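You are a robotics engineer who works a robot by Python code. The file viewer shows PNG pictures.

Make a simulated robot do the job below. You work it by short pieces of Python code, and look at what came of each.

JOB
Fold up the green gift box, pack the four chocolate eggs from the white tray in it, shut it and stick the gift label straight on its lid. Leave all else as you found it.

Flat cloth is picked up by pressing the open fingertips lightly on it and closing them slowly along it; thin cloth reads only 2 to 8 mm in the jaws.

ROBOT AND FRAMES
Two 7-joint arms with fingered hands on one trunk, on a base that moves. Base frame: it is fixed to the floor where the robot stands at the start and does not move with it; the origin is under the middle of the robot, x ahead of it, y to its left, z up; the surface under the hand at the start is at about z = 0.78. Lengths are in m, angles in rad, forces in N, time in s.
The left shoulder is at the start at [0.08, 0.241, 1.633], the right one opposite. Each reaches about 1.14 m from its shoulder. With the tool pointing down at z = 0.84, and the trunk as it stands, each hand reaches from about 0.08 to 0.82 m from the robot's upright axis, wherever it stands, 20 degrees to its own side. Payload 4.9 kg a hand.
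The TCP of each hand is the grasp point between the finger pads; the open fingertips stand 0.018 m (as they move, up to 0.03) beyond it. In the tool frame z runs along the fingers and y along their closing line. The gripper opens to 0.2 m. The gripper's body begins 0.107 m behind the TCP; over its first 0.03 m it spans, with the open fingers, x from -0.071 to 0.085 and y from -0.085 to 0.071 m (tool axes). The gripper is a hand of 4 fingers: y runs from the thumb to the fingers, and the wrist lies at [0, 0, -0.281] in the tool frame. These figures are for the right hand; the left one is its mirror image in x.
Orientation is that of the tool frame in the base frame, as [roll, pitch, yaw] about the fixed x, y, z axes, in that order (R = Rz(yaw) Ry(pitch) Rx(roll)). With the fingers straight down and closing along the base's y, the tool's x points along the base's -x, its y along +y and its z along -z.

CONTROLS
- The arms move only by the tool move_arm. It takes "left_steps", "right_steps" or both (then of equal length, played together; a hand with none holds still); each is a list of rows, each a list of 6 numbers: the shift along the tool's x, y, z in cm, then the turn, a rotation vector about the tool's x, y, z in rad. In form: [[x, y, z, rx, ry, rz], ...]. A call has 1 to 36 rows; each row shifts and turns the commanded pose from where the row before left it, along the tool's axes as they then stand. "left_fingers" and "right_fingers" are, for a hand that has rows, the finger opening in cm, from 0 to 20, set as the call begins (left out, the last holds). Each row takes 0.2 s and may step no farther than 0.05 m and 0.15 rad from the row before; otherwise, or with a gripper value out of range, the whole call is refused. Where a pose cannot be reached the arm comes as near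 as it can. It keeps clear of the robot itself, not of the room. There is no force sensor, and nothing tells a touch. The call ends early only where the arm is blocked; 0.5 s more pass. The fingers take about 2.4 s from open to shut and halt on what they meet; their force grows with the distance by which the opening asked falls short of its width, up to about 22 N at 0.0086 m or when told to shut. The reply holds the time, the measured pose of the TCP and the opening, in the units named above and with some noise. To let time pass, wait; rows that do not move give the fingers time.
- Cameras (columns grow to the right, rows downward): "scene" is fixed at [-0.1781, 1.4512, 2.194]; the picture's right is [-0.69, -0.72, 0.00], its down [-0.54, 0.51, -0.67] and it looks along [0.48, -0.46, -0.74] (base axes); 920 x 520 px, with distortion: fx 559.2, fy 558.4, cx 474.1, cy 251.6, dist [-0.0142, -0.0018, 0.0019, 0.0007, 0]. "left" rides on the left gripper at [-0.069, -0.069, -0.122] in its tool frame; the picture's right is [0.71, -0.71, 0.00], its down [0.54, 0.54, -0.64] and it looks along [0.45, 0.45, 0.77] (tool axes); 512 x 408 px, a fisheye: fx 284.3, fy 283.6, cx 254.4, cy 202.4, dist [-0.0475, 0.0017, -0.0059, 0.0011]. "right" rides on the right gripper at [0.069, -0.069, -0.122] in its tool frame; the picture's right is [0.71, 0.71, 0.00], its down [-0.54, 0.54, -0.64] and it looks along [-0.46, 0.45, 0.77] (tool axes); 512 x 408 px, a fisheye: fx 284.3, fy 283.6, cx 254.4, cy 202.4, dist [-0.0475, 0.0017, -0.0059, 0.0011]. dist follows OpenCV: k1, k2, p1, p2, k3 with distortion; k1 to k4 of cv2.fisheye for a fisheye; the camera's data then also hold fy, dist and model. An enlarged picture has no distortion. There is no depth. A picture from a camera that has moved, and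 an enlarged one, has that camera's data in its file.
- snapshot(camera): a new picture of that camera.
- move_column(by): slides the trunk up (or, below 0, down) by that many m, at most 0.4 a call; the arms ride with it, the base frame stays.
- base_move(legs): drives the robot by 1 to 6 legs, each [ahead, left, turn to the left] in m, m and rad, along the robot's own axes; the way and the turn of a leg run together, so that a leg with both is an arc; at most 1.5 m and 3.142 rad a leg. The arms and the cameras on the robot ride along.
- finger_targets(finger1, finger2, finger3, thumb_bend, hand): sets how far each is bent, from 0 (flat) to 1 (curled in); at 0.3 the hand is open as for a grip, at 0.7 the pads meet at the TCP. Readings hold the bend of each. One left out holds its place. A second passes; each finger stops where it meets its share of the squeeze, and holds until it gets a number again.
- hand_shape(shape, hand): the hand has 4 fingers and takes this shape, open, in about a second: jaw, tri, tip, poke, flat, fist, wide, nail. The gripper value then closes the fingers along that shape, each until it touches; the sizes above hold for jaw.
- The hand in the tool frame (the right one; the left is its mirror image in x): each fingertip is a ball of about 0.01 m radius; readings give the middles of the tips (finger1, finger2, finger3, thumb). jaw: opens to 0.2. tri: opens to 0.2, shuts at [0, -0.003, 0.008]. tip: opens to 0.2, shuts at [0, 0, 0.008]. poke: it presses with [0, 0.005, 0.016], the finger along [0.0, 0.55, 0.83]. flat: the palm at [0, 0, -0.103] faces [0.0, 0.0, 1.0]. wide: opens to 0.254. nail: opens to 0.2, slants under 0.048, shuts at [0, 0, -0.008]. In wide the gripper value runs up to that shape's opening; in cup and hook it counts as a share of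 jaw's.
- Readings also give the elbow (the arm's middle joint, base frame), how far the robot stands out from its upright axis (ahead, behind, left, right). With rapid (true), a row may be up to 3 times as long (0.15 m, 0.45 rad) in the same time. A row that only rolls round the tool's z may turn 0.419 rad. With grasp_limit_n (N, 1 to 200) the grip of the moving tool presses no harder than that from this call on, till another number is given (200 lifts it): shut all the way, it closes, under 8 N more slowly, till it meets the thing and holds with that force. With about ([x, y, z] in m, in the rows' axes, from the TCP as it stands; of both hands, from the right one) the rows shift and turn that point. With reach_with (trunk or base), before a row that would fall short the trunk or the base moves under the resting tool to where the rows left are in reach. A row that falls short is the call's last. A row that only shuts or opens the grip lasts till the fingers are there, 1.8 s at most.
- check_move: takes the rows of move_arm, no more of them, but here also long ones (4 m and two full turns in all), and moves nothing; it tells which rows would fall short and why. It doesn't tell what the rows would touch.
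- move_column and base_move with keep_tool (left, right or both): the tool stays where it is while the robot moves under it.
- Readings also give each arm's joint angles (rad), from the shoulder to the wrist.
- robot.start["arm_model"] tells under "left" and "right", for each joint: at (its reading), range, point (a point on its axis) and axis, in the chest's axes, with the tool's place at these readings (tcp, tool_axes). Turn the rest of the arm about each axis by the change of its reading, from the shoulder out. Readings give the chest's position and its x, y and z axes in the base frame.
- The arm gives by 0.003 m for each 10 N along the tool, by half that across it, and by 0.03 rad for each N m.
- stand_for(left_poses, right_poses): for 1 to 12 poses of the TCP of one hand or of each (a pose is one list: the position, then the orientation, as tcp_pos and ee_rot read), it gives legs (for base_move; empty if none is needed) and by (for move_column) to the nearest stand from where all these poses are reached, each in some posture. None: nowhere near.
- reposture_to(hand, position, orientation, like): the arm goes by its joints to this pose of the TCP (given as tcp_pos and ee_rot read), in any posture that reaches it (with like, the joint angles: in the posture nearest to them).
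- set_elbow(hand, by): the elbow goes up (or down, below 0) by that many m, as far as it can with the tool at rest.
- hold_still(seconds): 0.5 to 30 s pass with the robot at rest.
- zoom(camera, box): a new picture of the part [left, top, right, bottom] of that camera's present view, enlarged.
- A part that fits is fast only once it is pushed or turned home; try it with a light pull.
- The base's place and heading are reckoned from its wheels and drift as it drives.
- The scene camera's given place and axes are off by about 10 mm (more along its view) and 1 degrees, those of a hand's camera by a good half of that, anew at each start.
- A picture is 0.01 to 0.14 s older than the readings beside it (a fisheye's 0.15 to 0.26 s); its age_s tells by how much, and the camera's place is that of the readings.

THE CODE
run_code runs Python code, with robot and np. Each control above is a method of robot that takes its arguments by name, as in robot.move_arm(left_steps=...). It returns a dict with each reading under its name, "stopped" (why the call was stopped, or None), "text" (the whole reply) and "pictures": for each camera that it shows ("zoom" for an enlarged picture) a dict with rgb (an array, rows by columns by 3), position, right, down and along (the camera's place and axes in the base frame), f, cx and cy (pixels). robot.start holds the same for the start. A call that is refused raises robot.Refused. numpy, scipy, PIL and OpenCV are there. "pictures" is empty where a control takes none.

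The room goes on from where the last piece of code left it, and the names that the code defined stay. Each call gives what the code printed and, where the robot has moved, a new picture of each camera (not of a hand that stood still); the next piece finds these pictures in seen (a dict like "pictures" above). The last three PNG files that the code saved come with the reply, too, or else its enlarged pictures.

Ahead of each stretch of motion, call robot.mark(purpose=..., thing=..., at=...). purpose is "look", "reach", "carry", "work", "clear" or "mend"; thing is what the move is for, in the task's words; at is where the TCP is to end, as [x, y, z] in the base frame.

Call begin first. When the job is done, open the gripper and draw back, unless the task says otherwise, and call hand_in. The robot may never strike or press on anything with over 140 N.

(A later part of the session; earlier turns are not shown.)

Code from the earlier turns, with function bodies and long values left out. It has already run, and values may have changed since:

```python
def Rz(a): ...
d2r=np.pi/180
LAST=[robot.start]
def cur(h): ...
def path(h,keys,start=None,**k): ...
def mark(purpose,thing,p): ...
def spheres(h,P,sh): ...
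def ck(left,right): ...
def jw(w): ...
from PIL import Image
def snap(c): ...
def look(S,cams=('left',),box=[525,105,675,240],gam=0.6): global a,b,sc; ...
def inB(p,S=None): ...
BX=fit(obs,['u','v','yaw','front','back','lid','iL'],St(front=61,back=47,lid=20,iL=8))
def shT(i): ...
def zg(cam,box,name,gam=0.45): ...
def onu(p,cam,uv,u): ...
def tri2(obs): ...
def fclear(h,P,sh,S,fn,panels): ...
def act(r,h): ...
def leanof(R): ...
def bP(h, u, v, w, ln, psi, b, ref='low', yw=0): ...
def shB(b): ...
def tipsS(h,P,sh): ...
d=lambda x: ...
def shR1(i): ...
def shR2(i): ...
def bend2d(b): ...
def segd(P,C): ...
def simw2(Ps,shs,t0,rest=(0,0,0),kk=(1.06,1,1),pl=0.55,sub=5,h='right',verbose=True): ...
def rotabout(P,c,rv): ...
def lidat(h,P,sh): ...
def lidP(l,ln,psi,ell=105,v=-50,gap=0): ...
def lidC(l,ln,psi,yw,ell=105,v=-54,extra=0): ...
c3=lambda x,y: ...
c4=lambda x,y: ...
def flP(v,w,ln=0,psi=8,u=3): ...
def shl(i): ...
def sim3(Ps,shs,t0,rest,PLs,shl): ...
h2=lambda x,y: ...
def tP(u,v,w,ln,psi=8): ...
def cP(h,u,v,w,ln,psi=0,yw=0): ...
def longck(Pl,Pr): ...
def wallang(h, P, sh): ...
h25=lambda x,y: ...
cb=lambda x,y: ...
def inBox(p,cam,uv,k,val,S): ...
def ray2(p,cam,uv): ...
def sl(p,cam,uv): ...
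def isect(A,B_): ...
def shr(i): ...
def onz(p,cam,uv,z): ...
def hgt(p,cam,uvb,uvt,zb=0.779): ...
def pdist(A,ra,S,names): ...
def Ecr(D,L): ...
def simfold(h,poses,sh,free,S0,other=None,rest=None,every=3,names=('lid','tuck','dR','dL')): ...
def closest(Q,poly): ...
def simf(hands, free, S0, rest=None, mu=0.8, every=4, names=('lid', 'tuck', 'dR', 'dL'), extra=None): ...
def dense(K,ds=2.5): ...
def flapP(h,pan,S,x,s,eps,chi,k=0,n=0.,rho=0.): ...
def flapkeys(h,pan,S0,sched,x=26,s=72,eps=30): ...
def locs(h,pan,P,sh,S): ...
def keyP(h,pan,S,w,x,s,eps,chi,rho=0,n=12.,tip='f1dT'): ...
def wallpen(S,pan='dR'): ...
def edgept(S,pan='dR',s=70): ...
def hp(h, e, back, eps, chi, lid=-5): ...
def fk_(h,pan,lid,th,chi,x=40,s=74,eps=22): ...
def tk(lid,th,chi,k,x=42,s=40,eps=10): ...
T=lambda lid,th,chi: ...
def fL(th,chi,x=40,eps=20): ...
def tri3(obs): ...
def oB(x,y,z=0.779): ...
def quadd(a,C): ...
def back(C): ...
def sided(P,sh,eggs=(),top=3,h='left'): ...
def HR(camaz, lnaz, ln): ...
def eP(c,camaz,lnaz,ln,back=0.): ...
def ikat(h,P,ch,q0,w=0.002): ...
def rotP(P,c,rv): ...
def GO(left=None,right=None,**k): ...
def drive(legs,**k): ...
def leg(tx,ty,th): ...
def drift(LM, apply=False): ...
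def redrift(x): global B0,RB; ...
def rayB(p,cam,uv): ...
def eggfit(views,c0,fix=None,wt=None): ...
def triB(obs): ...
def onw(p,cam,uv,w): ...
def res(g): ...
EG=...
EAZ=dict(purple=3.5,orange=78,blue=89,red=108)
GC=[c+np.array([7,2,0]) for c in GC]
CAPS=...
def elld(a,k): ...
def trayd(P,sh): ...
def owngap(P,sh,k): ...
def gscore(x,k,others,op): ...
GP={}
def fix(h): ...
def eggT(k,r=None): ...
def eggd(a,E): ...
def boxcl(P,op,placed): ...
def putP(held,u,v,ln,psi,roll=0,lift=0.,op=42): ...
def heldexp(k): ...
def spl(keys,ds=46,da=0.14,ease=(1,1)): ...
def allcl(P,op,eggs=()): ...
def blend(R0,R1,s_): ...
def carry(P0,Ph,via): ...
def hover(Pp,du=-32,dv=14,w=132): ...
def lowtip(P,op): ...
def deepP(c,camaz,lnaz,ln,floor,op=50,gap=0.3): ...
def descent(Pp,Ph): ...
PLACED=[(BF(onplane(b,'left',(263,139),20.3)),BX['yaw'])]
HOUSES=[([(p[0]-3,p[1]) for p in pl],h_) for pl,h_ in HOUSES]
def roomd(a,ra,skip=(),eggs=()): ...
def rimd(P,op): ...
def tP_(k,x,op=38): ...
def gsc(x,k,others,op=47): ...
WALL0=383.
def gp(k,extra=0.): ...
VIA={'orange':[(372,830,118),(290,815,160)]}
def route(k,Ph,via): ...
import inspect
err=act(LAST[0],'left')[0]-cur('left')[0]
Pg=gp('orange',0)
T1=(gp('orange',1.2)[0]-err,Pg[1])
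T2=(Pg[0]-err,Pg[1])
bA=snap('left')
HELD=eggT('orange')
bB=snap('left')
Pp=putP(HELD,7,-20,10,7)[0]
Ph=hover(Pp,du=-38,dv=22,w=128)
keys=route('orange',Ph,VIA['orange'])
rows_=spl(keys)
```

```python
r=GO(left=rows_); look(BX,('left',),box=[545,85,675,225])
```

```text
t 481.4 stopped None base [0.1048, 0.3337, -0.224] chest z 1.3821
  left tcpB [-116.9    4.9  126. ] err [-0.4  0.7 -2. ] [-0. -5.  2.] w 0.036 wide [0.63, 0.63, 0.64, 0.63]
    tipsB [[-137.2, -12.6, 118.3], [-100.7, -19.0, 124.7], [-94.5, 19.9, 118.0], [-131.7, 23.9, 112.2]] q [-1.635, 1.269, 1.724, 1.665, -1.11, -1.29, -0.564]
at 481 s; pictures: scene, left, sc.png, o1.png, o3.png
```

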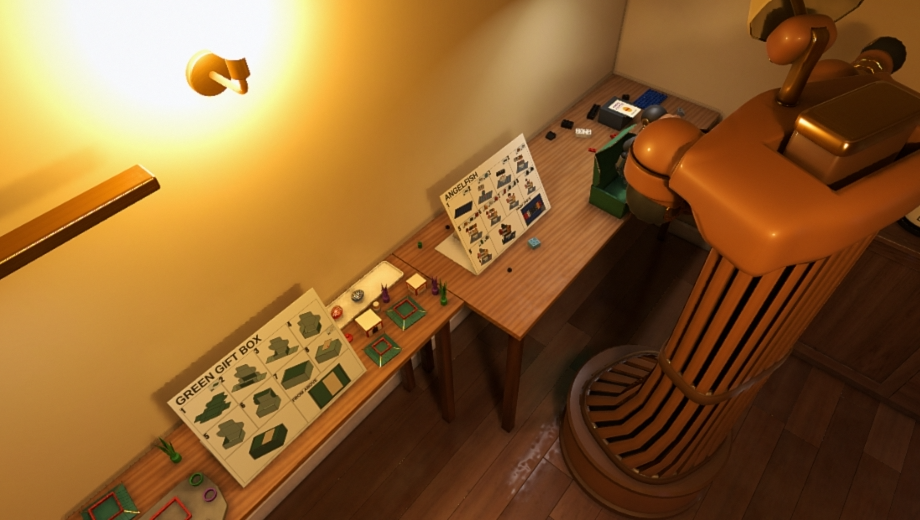

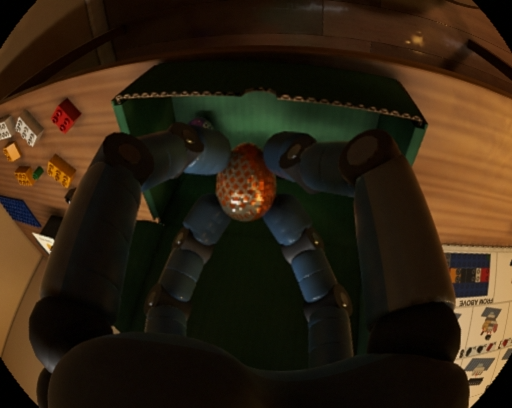

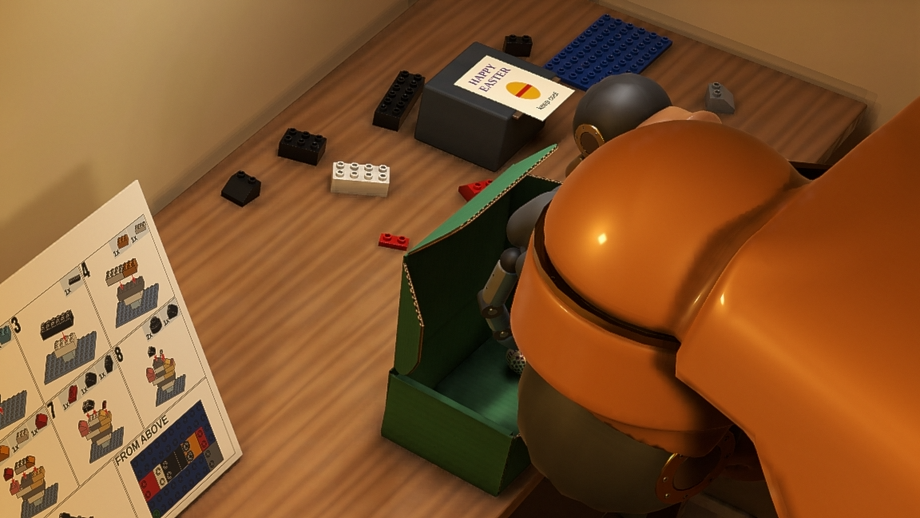

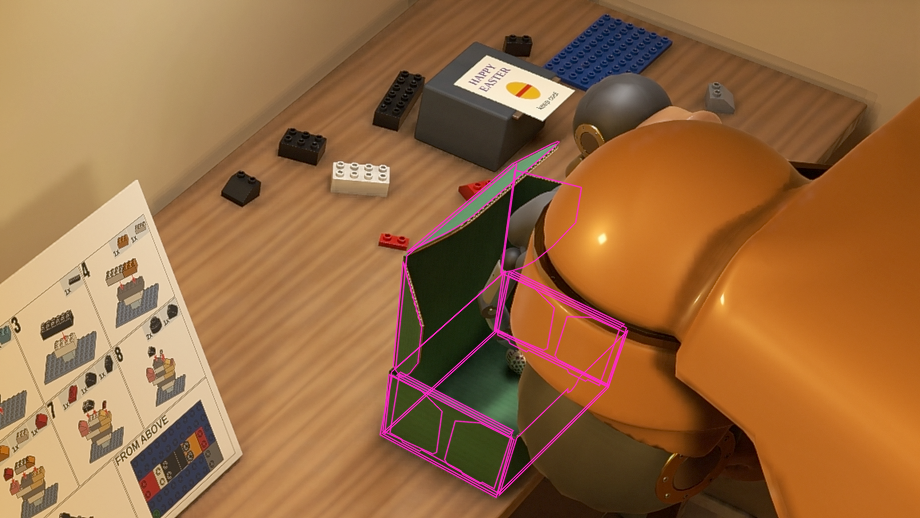

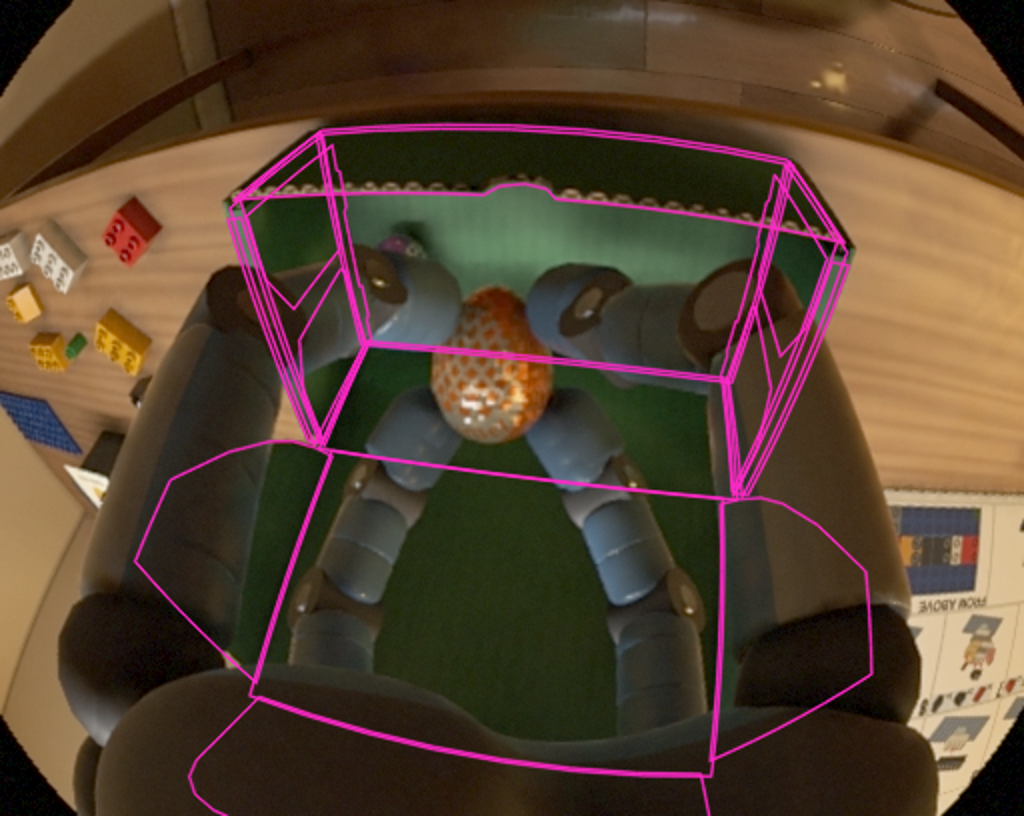

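```python
a_,ra,na=spheres('left',Pp,jw(36.5))
for n,p_,r_ in zip(na,a_,ra):
    q=inB(p_)
    if n[:2] in('f2','f3') : print(n,q.round(1),round(r_,1),'reach u',round(q[0]+r_,1))
print(BX)
```

```text
f2p [ 32.2 -39.5 151.2] 13.5 reach u 45.7
f2p [ 35.8 -43.9 136. ] 13.5 reach u 49.3
f2p [ 39.3 -48.4 120.7] 13.5 reach u 52.8
f2p [ 42.9 -52.9 105.5] 13.5 reach u 56.4
f2p [ 46.5 -57.4  90.3] 13.5 reach u 60.0
f2m [ 44.4 -55.7  81. ] 12.0 reach u 56.4
f2m [ 42.3 -54.   71.6] 12.0 reach u 54.3
f2m [ 40.2 -52.3  62.2] 12.0 reach u 52.2
f2m [ 38.1 -50.7  52.8] 12.0 reach u 50.1
f2d [ 34.1 -47.   44.5] 12.0 reach u 46.1
f2d [ 30.1 -43.3  36.1] 12.0 reach u 42.1
f2dT [ 26.1 -39.6  27.7] 10.5 reach u 36.6
f3p [ 33.9  41.3 137. ] 13.5 reach u 47.4
f3p [ 37.6  40.2 121.2] 13.5 reach u 51.1
f3p [ 41.2  39.1 105.4] 13.5 reach u 54.7
f3p [44.9 38.  89.6] 13.5 reach u 58.4
f3p [48.5 36.9 73.8] 13.5 reach u 62.0
f3m [46.3 32.2 65.6] 12.0 reach u 58.3
f3m [44.1 27.5 57.3] 12.0 reach u 56.1
f3m [41.8 22.9 49.1] 12.0 reach u 53.8
f3m [39.6 18.2 40.8] 12.0 reach u 51.6
f3d [35.4 12.  34.1] 12.0 reach u 47.4
f3d [31.2  5.9 27.5] 12.0 reach u 43.2
f3dT [27.  -0.2 20.8] 10.5 reach u 37.5
{'front': 88.5, 'back': 85.4, 'lid': np.float64(-0.6714183202239248), 'tuck': np.float64(46.68885588031827), 'eFL': 90.0, 'eBL': 90.0, 'dL': np.float64(48.809560213087295), 'oL': 90.0, 'sL': 90.0, 'iL': 90.0, 'eFR': 90.0, 'eBR': 90.0, 'dR': np.float64(46.40188049689474), 'oR': 90, 'sR': 92, 'iR': 88, 'u': np.float64(-84.94856098175299), 'v': np.float64(-3.187325244593591), 'yaw': np.float64(-7.128658417982269), 'w': 0.0, 'pitch': 0.0, 'roll': 0.0}
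at 481 s; pictures: none, as the robot has not moved
```

```python
err=act(LAST[0],'left')[0]-cur('left')[0]; up=np.array([0,0,1.5])-err*[0,0,1]
ds=descent(Pp,Ph); rows_=spl([cur('left')]+ds[:-2]+[(Pp[0]+up+[0,0,8],Pp[1]),(Pp[0]+up,Pp[1])],ds=30)
print(len(rows_)); r=GO(left=rows_); look(BX,('left',),box=[545,85,675,225])
```

```text
6
t 483.1 stopped None base [0.1048, 0.3337, -0.224] chest z 1.3822
  left tcpB [-82.1 -21.5  31.1] err [-0.6  0.8 -2. ] [ 2. -3.  4.] w 0.036 wide [0.63, 0.63, 0.63, 0.63]
    tipsB [[-102.4, -39.1, 23.4], [-64.9, -45.0, 29.3], [-59.7, -6.5, 22.0], [-97.0, -2.6, 17.4]] q [-1.501, 1.166, 1.761, 1.41, -1.054, -1.162, -0.499]
at 483 s; pictures: scene, left, sc.png, o1.png, o3.png
```

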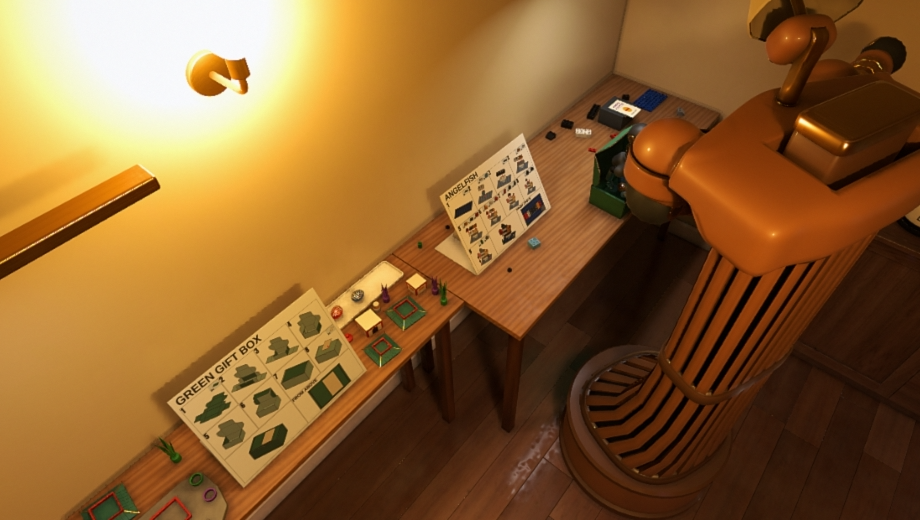

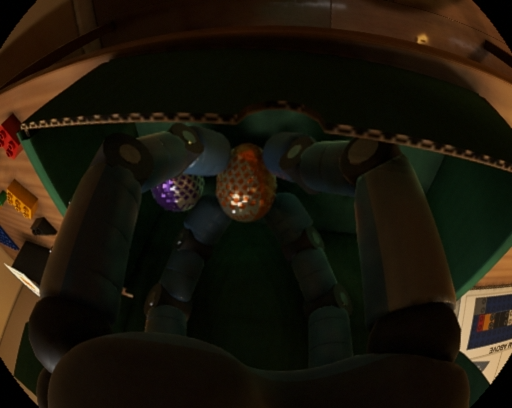

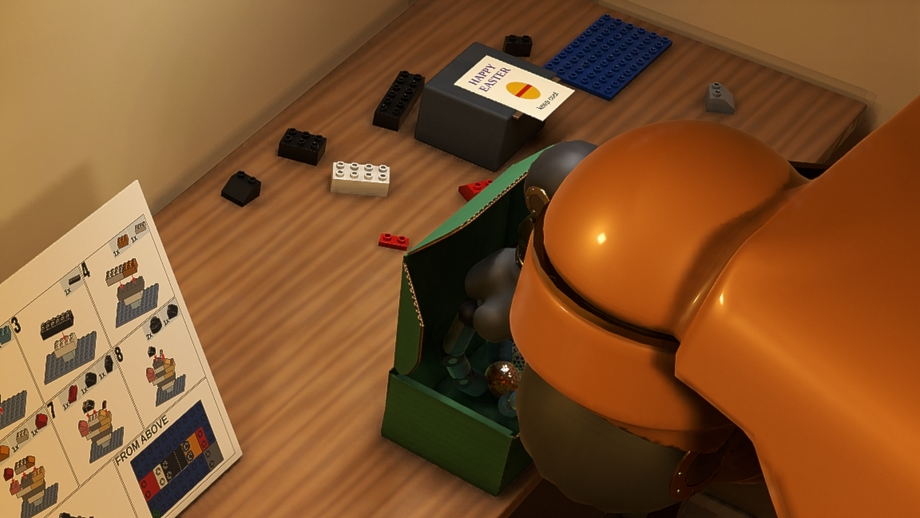

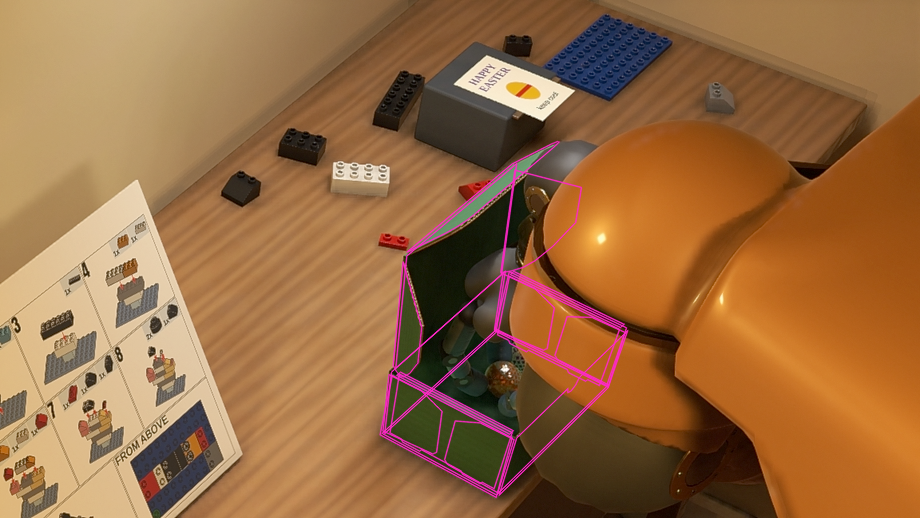

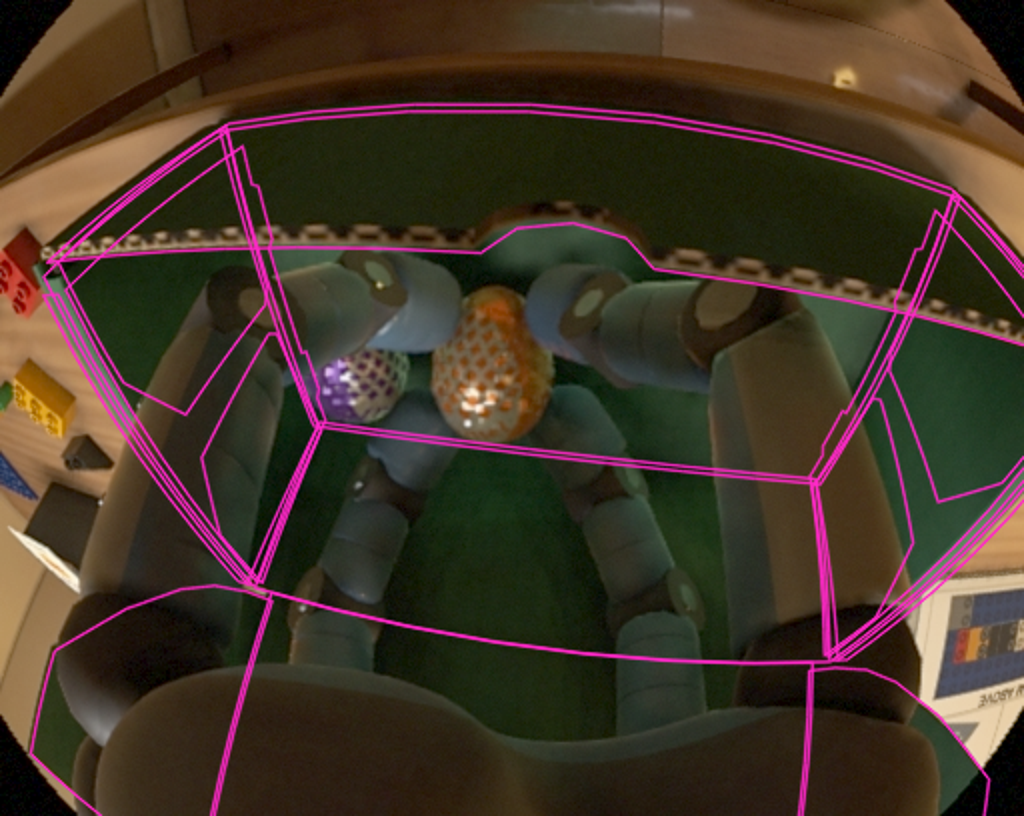

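```python
U=Rz(BX['yaw']*d2r)@np.array([1,0,0.]); P0=cur('left')
rows_=[(P0[0]+U*s_+[0,0,-1],P0[1]) for s_ in (6,13,22,32,41,47,50)]
mark('work','green gift box',rows_[-1][0]); r=GO(left=rows_)
S=dict(BX); S['u']+=40*U[0]; S['v']+=40*U[1]; look(S,('left',),box=[545,85,675,225])
```

```text
t 484.9 stopped None base [0.1048, 0.3336, -0.224] chest z 1.3833
  left tcpB [-32.3 -27.1  29.2] err [-0.4  1.4 -2.9] [ 2. -4.  2.] w 0.0366 wide [0.63, 0.63, 0.63, 0.63]
    tipsB [[-52.5, -44.6, 21.5], [-15.1, -50.7, 27.4], [-9.6, -12.2, 21.5], [-47.0, -8.1, 15.5]] q [-1.382, 1.161, 1.726, 1.312, -1.066, -1.157, -0.515]
at 485 s; pictures: scene, left, sc.png, o1.png, o3.png
```

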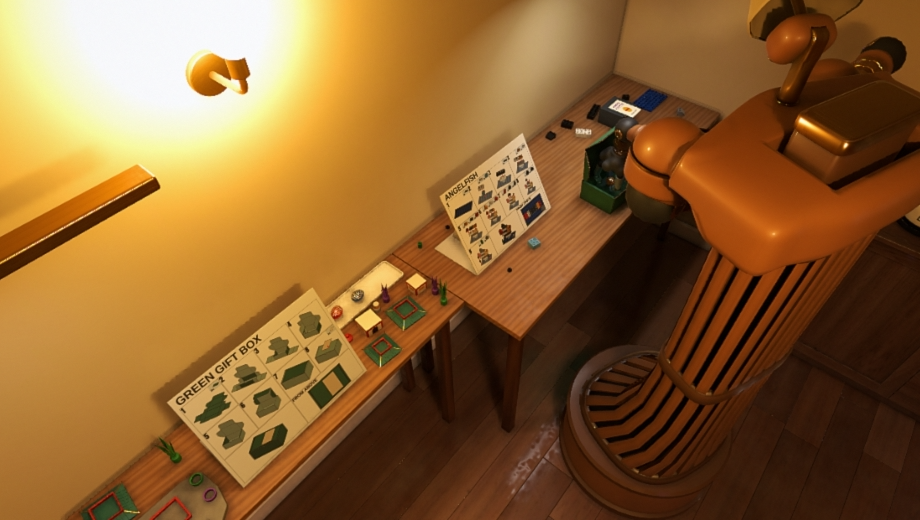

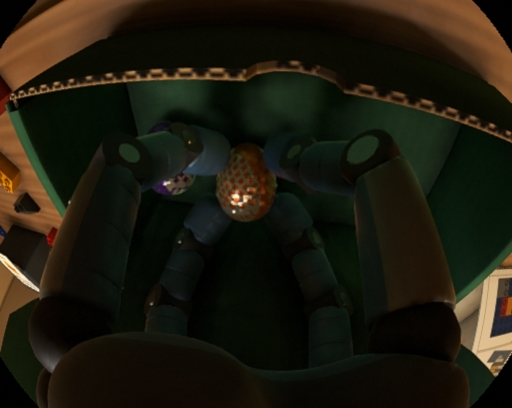

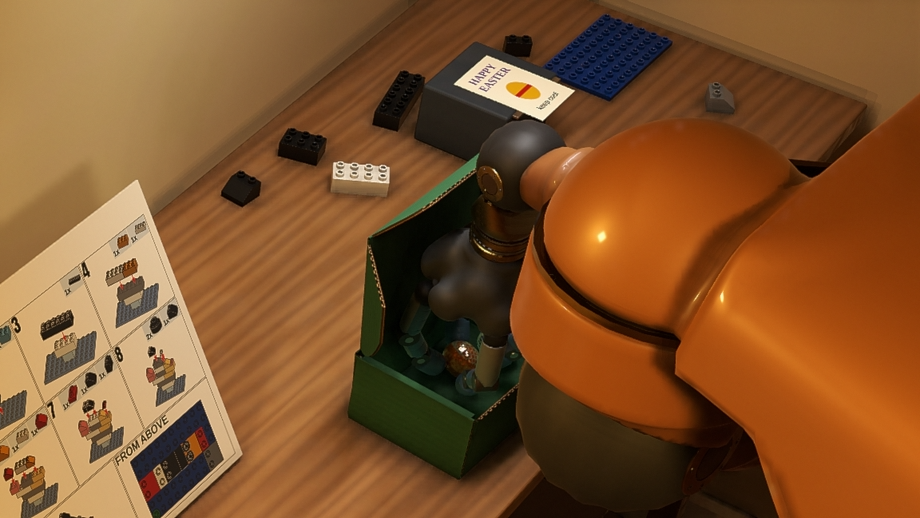

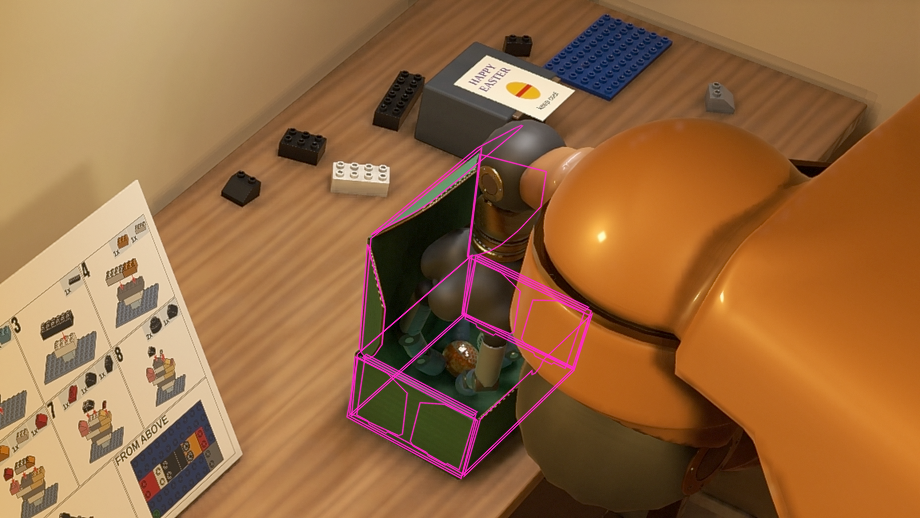

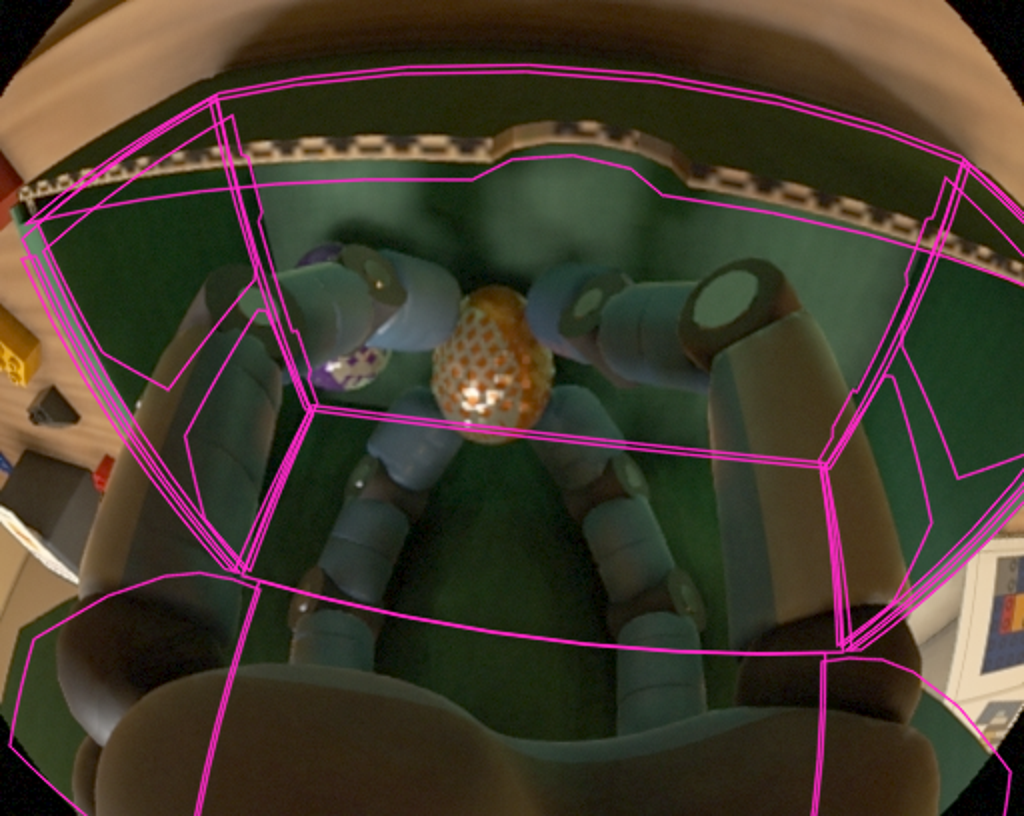

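```python
BX['u']+=38.5*U[0]; BX['v']+=38.5*U[1]
PLACED[0]=(PLACED[0][0]+38.5*U,PLACED[0][1])
P0=cur('left'); P1=(P0[0]-U*7,P0[1])
mark('carry','orange chocolate egg',P1[0]); r=GO(left=[P1],quiet=True)
p,R=act(r,'left'); Eo=p+R@HELD[0]; print(inB(Eo))
mark('clear','orange chocolate egg',P1[0]+[0,0,100])
r=GO(left=[P1,P1],lf=4.5)
look(BX,('left',),box=[545,85,675,225])
```

```text
[  9.90310897 -20.28395704  22.46296703]
t 486.8 stopped None base [0.1048, 0.3336, -0.224] chest z 1.3833
  left tcpB [-40.2 -27.8  30.7] err [-1.4 -0.2 -1.4] [-0. -5.  2.] w 0.045 wide [0.61, 0.61, 0.61, 0.61]
    tipsB [[-64.7, -48.5, 23.9], [-20.1, -54.0, 29.7], [-13.9, -10.0, 21.8], [-58.9, -4.2, 15.6]] q [-1.4, 1.161, 1.73, 1.33, -1.061, -1.161, -0.513]
at 487 s; pictures: scene, left, sc.png, o1.png, o3.png
```

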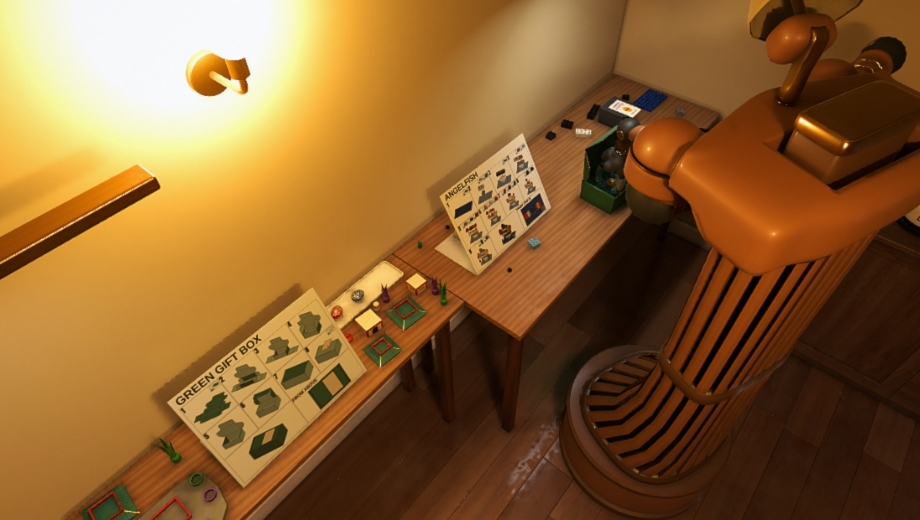

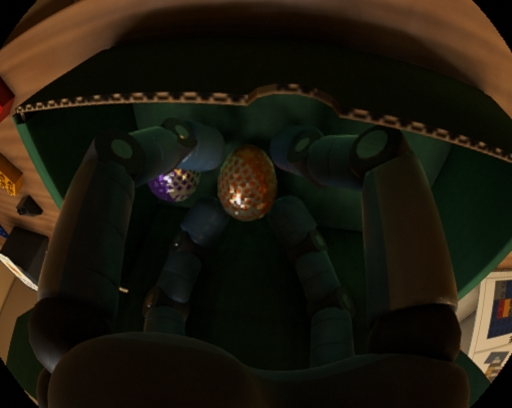

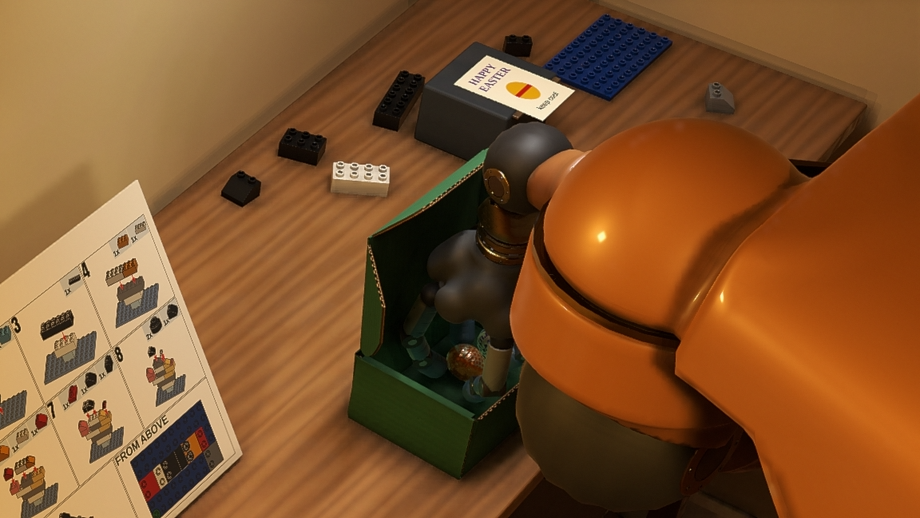

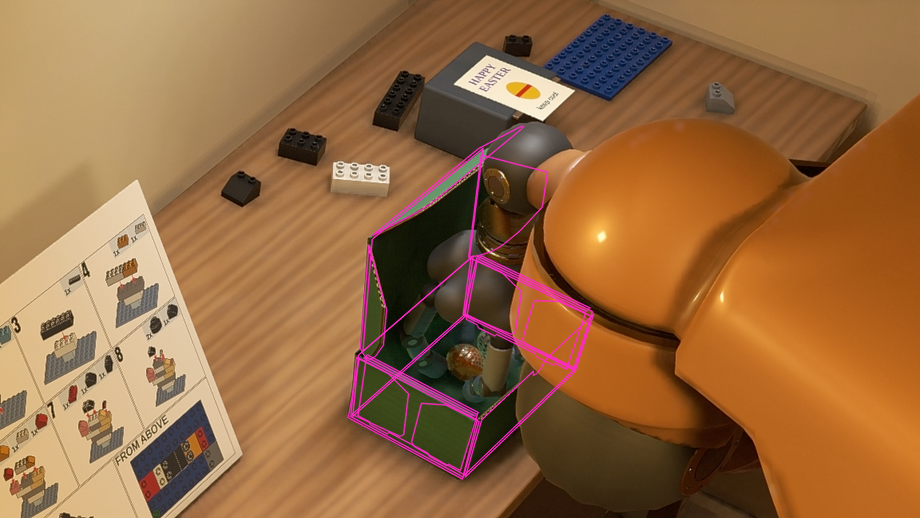

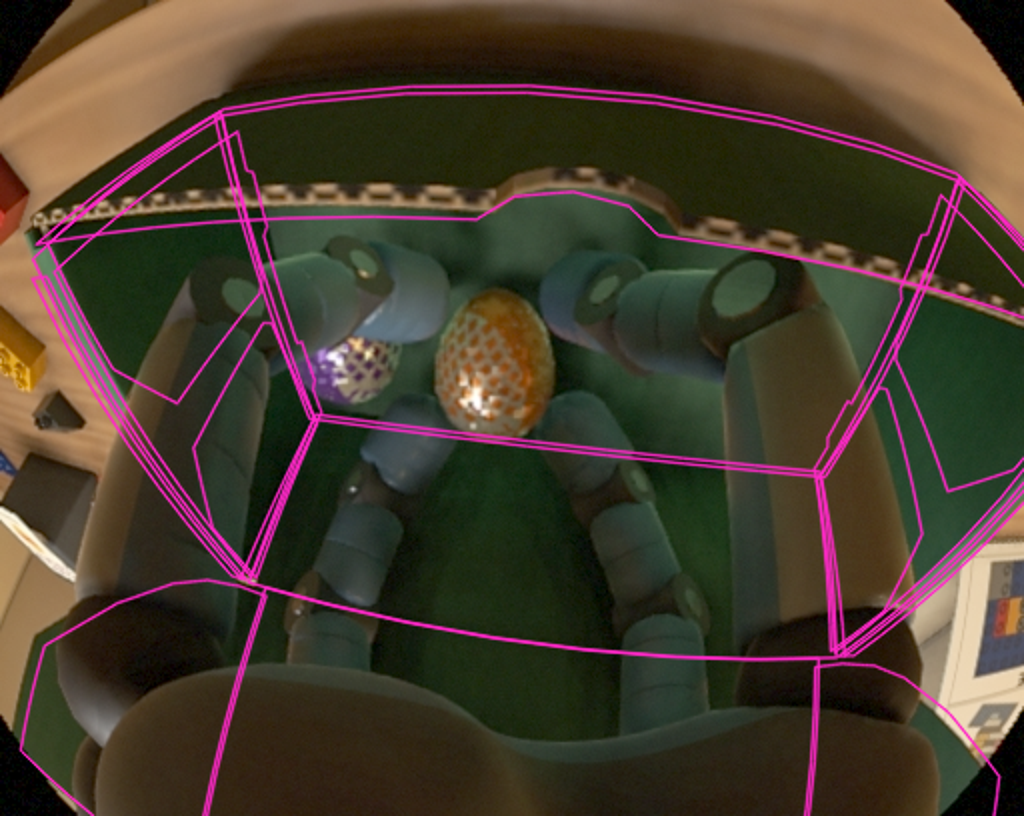

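```python
PLACED.append((np.r_[Eo[:2],20.3],-18.0))
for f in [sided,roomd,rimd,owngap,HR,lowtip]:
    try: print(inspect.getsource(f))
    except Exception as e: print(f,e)
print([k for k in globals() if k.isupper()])
def crop(p,box,k,name,gam=0.7):
    im=Image.fromarray((255*(p['rgb']/255.)**gam).astype(np.uint8)).crop(box).resize(((box[2]-box[0])*k,(box[3]-box[1])*k),Image.BICUBIC); im.save(name); return im
crop(bA,(215,235,325,355),8,'a.png'); crop(bB,(215,205,325,325),8,'b.png')
```

```text
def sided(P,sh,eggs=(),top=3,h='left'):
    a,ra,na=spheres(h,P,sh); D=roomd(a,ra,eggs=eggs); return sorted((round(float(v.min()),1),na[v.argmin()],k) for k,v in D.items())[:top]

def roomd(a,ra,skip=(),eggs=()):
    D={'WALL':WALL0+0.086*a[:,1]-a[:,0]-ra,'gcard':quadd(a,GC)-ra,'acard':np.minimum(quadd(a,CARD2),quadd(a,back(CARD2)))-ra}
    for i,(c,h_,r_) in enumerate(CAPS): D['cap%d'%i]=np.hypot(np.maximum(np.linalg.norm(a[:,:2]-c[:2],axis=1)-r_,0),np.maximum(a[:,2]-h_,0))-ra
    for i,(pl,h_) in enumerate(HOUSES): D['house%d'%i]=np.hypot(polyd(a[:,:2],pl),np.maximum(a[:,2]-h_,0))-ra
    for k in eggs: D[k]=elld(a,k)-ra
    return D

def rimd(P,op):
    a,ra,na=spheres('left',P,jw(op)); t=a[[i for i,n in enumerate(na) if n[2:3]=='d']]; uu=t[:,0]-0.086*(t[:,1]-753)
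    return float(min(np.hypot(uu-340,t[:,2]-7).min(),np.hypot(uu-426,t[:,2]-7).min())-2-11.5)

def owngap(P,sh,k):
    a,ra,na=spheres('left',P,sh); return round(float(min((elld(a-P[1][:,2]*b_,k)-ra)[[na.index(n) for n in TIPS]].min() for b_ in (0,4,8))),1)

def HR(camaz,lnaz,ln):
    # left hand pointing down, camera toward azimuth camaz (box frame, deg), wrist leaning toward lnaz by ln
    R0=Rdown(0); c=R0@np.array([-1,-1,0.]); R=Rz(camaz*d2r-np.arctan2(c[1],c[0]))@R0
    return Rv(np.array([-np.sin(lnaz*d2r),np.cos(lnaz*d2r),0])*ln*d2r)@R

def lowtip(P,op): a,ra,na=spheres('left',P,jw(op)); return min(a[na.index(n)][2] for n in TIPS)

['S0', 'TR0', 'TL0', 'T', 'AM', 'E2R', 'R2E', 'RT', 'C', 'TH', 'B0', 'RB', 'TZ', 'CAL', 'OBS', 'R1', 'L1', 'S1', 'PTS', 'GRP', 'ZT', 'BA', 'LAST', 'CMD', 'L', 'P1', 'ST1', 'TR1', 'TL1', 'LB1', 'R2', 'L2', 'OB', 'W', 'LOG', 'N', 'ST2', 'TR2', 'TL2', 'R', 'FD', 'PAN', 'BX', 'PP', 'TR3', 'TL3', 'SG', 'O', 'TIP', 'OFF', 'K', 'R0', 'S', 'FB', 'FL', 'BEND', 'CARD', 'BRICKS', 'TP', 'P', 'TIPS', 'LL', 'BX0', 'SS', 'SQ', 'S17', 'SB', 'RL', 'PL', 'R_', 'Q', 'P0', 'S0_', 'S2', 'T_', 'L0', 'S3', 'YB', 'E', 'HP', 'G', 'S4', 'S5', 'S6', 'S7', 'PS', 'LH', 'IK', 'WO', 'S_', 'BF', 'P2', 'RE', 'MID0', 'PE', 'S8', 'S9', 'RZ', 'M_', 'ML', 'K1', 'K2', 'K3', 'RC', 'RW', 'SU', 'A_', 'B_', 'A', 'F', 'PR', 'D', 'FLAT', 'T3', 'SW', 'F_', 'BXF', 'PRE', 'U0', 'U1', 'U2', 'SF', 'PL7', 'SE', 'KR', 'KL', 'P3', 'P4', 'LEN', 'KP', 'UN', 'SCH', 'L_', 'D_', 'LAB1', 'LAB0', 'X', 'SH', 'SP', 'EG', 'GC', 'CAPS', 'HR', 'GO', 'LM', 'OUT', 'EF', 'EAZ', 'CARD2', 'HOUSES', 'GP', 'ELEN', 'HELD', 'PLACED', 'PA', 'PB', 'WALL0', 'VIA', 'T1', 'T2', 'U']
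at 487 s; pictures: a.png, b.png
```

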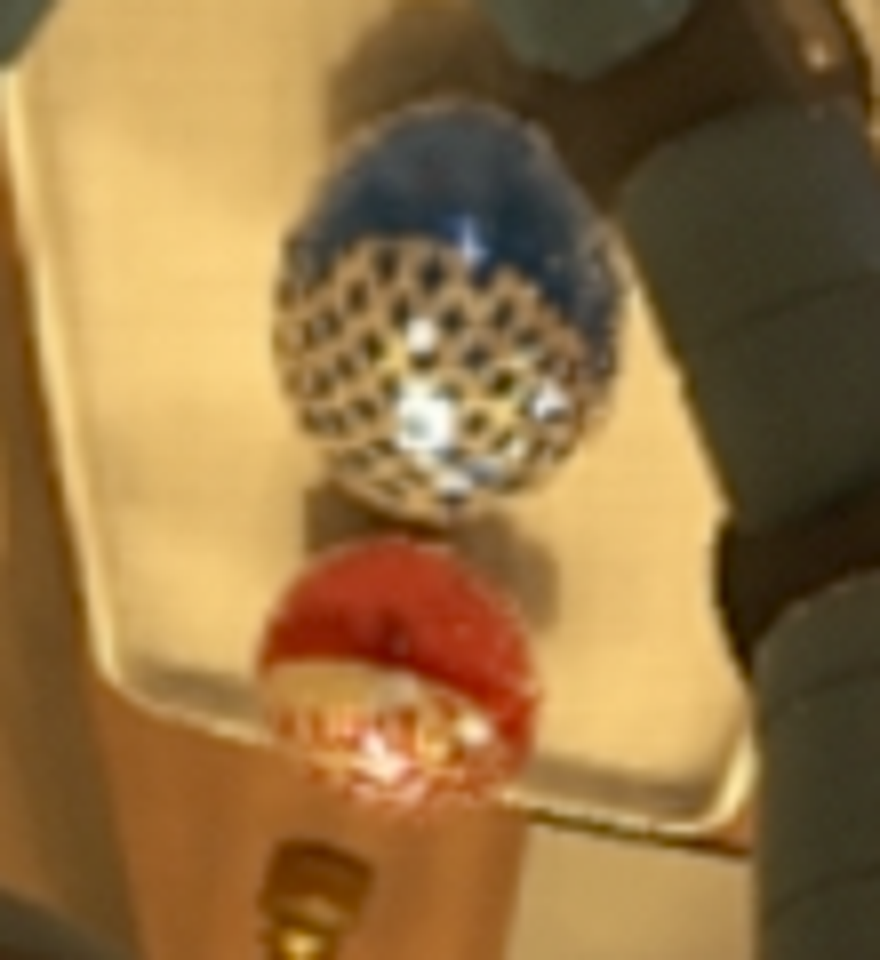

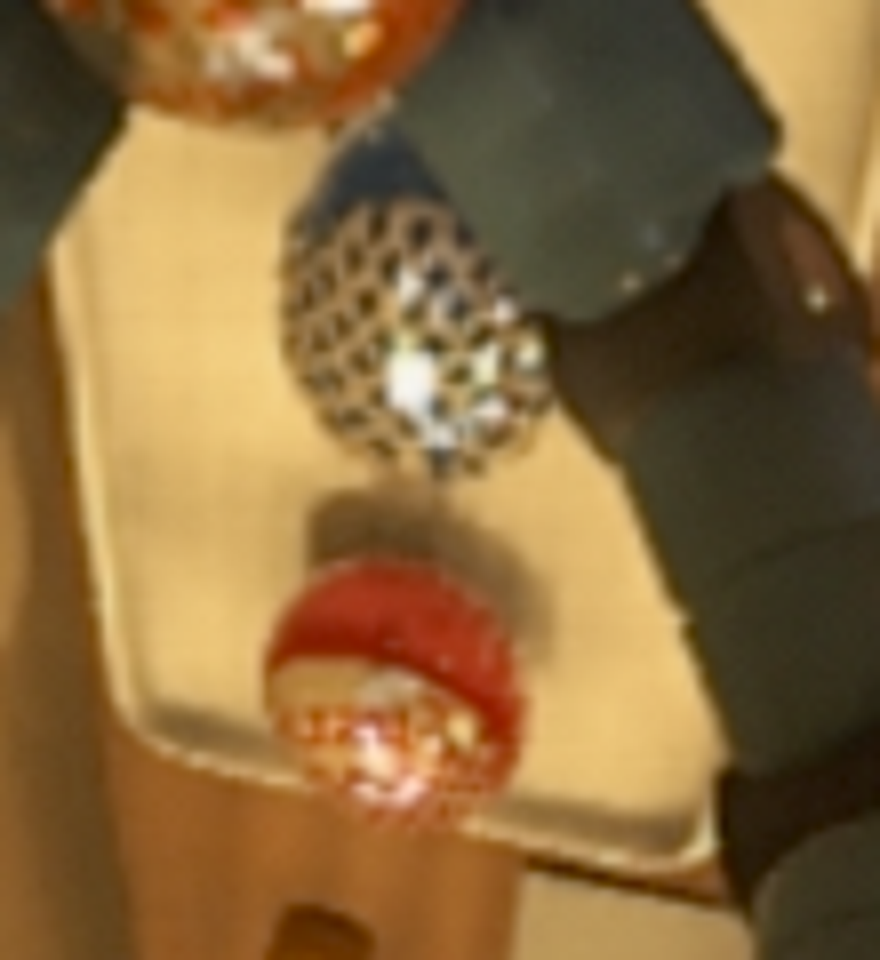

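```python
def cv(pts,box,k): return [((x+0.5)/k-0.5+box[0],(y+0.5)/k-0.5+box[1]) for x,y in pts]
A1=(215,235); B1=(215,205)
blA=cv([(450,97),(380,120),(320,180),(283,250),(274,330),(290,410),(335,475),(400,516),(460,524),(530,498),(590,435),(620,350),(622,280),(590,200),(530,122)],A1,8)
blB=cv([(340,145),(295,205),(280,280),(288,350),(320,420),(380,468),(440,481),(500,460),(550,408)],B1,8)
rdA=cv([(400,535),(330,555),(278,605),(256,680),(275,745),(330,795),(410,815),(490,795),(535,745),(540,690),(515,615),(465,555)],A1,8)
rdB=cv([(390,557),(325,575),(280,620),(264,690),(285,760),(335,808),(410,830),(480,810),(522,755),(524,690),(495,620),(450,573)],B1,8)
xb=eggfit([(bA,'left',blA),(bB,'left',blB)],EG['blue'],fix=(21.7,23.7,17.3))
xr=eggfit([(bA,'left',rdA),(bB,'left',rdB)],EG['red'],fix=(21.7,23.7,17.3))
xb2=eggfit([(bA,'left',blA),(bB,'left',blB)],EG['blue']); xr2=eggfit([(bA,'left',rdA),(bB,'left',rdB)],EG['red'])
print(CAPS,HOUSES,WALL0,GC)
zg('scene',[310,250,450,370],'s.png',0.8)
```

```text
[394.1 912.6  21.7  23.9  17.1  87.4] rms 0.65
[403.6 995.8  21.6  23.6  17.2 101.9] rms 0.54
(oblate)
[394.3 913.1  20.5  15.9  20.8  12.7] rms 0.49
[ 404.9 1002.    18.1   22.6   17.8  105.9] rms 0.49
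[(array([318., 866.]), 85, 13), (array([213., 754.]), 87, 16), (array([166., 770.]), 123, 22), (array([317., 912.]), 33, 11), (array([222., 848.]), 22, 55), (array([194., 988.]), 22, 45), (array([ 440.2, 1143.3]), 50, 10), (array([ 313., 1043.]), 22, 15)] [([(316.5, 936.5), (261.5, 948.6), (274, 1004), (328.5, 992)], 37.5), ([(295.7, 791.2), (288.9, 746.5), (244, 753), (251, 797.6)], 37)] 383.0 [array([ 204.60981262, 1089.94001154,    0.        ]), array([ 236.38751513, 1507.65065017,    0.        ]), array([ 383.96108734, 1496.42386148,  262.        ]), array([ 352.18338484, 1078.71322285,  262.        ])]
at 487 s; pictures: s.png
```

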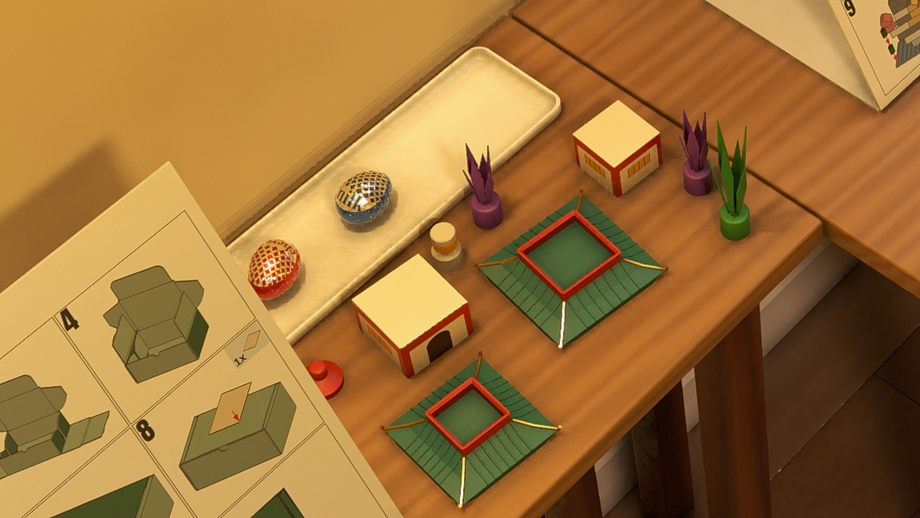

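```python
EG['blue']=np.array([394.1,912.6,21.7]); EAZ['blue']=87.4; EG['red']=np.array([403.6,996.5,21.7]); EAZ['red']=103.5
def gall(x,k,others,op=47):
    P,bk=tP_(k,x); Po=(P[0]-P[1][:,2]*1.5,P[1]); a,ra,na=spheres('left',Po,jw(op)); ra=np.where(ra<14,np.minimum(ra,11.5),ra); D={}
    for b_ in (0,15,30):
        for n_,v in roomd(a-P[1][:,2]*b_,ra,eggs=others).items():
            if v.min()<D.get(n_,(12,))[0]: D[n_]=(round(float(v.min()),1),na[v.argmin()],b_)
    return D,round(bk,1),round(rimd(Po,op),1),owngap(Po,jw(op),k)
print('orange (done)',gall(GP['orange'],'orange',('blue',)))
res=[]
for ca in range(-112,-60,4):
    for la in range(140,290,10):
        for ln in (4,7,10,13,16,19):
            g=gsc((ca,la,ln),'blue',('red',)); res.append((g[0][0],ca,la,ln,g))
res.sort(key=lambda t:-t[0])
for t in res[:25]: print(t[1:4],gall(t[1:4],'blue',('red',)))
```

```text
orange (done) ({'WALL': (8.0, 'f1p', 0), 'cap0': (3.7, 'f3m', 30)}, np.float64(0.5), 11.1, 2.1)
(-72, 210, 19) ({'WALL': (7.0, 'f1p', 0), 'cap0': (10.4, 'thp', 0), 'cap3': (8.8, 'f3m', 0), 'house0': (6.3, 'f3m', 0)}, np.float64(2.8), 2.1, 1.3)
(-76, 210, 19) ({'WALL': (9.0, 'f1p', 0), 'cap0': (6.2, 'thp', 0), 'house0': (8.2, 'f3m', 0)}, np.float64(3.1), 3.3, 1.8)
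(-76, 220, 19) ({'WALL': (6.2, 'f1p', 0), 'cap0': (10.1, 'thm', 30), 'house0': (10.9, 'f3m', 0)}, np.float64(3.8), 5.2, 1.9)
(-80, 220, 16) ({'WALL': (5.8, 'f1p', 0), 'cap0': (6.3, 'thm', 30)}, np.float64(2.5), 5.9, 2.2)
(-80, 220, 19) ({'WALL': (8.5, 'f1p', 0), 'cap0': (5.7, 'thm', 30)}, np.float64(4.0), 6.5, 2.4)
(-76, 210, 16) ({'WALL': (5.7, 'f1p', 0), 'cap0': (7.5, 'thm', 30), 'house0': (9.9, 'f3m', 0)}, np.float64(1.8), 3.2, 1.6)
(-112, 140, 19) ({'WALL': (9.9, 'f2p', 0), 'cap0': (5.8, 'thm', 0), 'cap3': (5.4, 'thm', 0)}, np.float64(3.3), 4.0, 1.5)
(-80, 230, 19) ({'WALL': (5.3, 'f1p', 0), 'cap0': (9.3, 'thm', 30)}, np.float64(4.3), 8.3, 2.5)
(-72, 200, 16) ({'WALL': (5.4, 'f1p', 0), 'cap0': (9.0, 'thm', 30), 'cap3': (10.0, 'f3m', 0), 'house0': (5.3, 'f3m', 0)}, np.float64(0.6), 0.6, 1.1)
(-84, 230, 16) ({'WALL': (5.8, 'f1p', 0), 'cap0': (5.0, 'thm', 15)}, np.float64(2.8), 8.6, 2.7)
(-84, 230, 19) ({'WALL': (7.8, 'f1p', 0), 'cap0': (4.9, 'thm', 30)}, np.float64(4.4), 8.1, 2.9)
(-68, 210, 19) ({'WALL': (5.4, 'f1p', 0), 'cap3': (4.9, 'f3m', 0), 'house0': (5.0, 'f3m', 0)}, np.float64(2.4), 0.9, 0.8)
(-76, 190, 13) ({'WALL': (4.9, 'f1p', 0), 'cap0': (4.6, 'thm', 30), 'house0': (7.5, 'f3m', 0)}, np.float64(-0.4), 1.1, 1.4)
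(-84, 240, 19) ({'WALL': (4.4, 'f1p', 0), 'cap0': (7.6, 'thm', 0)}, np.float64(4.3), 8.4, 2.9)
(-76, 200, 16) ({'WALL': (7.4, 'f1p', 0), 'cap0': (4.4, 'thm', 30), 'house0': (7.0, 'f3m', 0)}, np.float64(0.9), 1.8, 1.5)
(-72, 220, 19) ({'WALL': (4.3, 'f1p', 0), 'cap3': (9.5, 'f3m', 0), 'house0': (9.3, 'f3m', 0)}, np.float64(3.6), 4.0, 1.4)
(-80, 210, 13) ({'WALL': (4.9, 'f1p', 0), 'cap0': (4.2, 'thm', 30)}, np.float64(0.6), 4.1, 2.0)
(-72, 170, 13) ({'WALL': (4.0, 'f1p', 0), 'cap0': (7.2, 'thp', 15), 'house0': (5.1, 'f3m', 0)}, np.float64(1.0), 0.2, 1.0)
(-88, 250, 19) ({'WALL': (3.9, 'f1p', 0), 'cap0': (5.3, 'thm', 0)}, np.float64(3.6), 7.1, 3.2)
(-76, 200, 13) ({'WALL': (3.9, 'f1p', 0), 'cap0': (6.5, 'thm', 30), 'house0': (9.1, 'f3m', 0)}, np.float64(-0.2), 1.8, 1.4)
(-112, 140, 16) ({'WALL': (6.7, 'f2p', 0), 'cap0': (3.8, 'thp', 0), 'cap3': (6.8, 'thm', 0)}, np.float64(1.9), 3.7, 1.3)
(-84, 230, 13) ({'WALL': (3.8, 'f1p', 0), 'cap0': (5.0, 'thm', 30)}, np.float64(1.3), 7.6, 2.5)
(-76, 150, 13) ({'WALL': (4.8, 'f1p', 0), 'cap0': (3.8, 'thp', 15), 'house0': (6.1, 'f3m', 0), 'red': (12.0, 'f2m', 0)}, np.float64(1.3), 0.8, 1.4)
(-72, 180, 13) ({'WALL': (3.8, 'f1p', 0), 'cap0': (8.1, 'thp', 0), 'house0': (5.5, 'f3m', 0)}, np.float64(0.5), 0.3, 1.0)
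(-72, 190, 16) ({'WALL': (6.9, 'f1p', 0), 'cap0': (6.2, 'thm', 30), 'cap3': (10.3, 'f3m', 0), 'house0': (3.8, 'f3m', 0)}, np.float64(1.1), 0.2, 1.0)
at 487 s; pictures: none, as the robot has not moved
```

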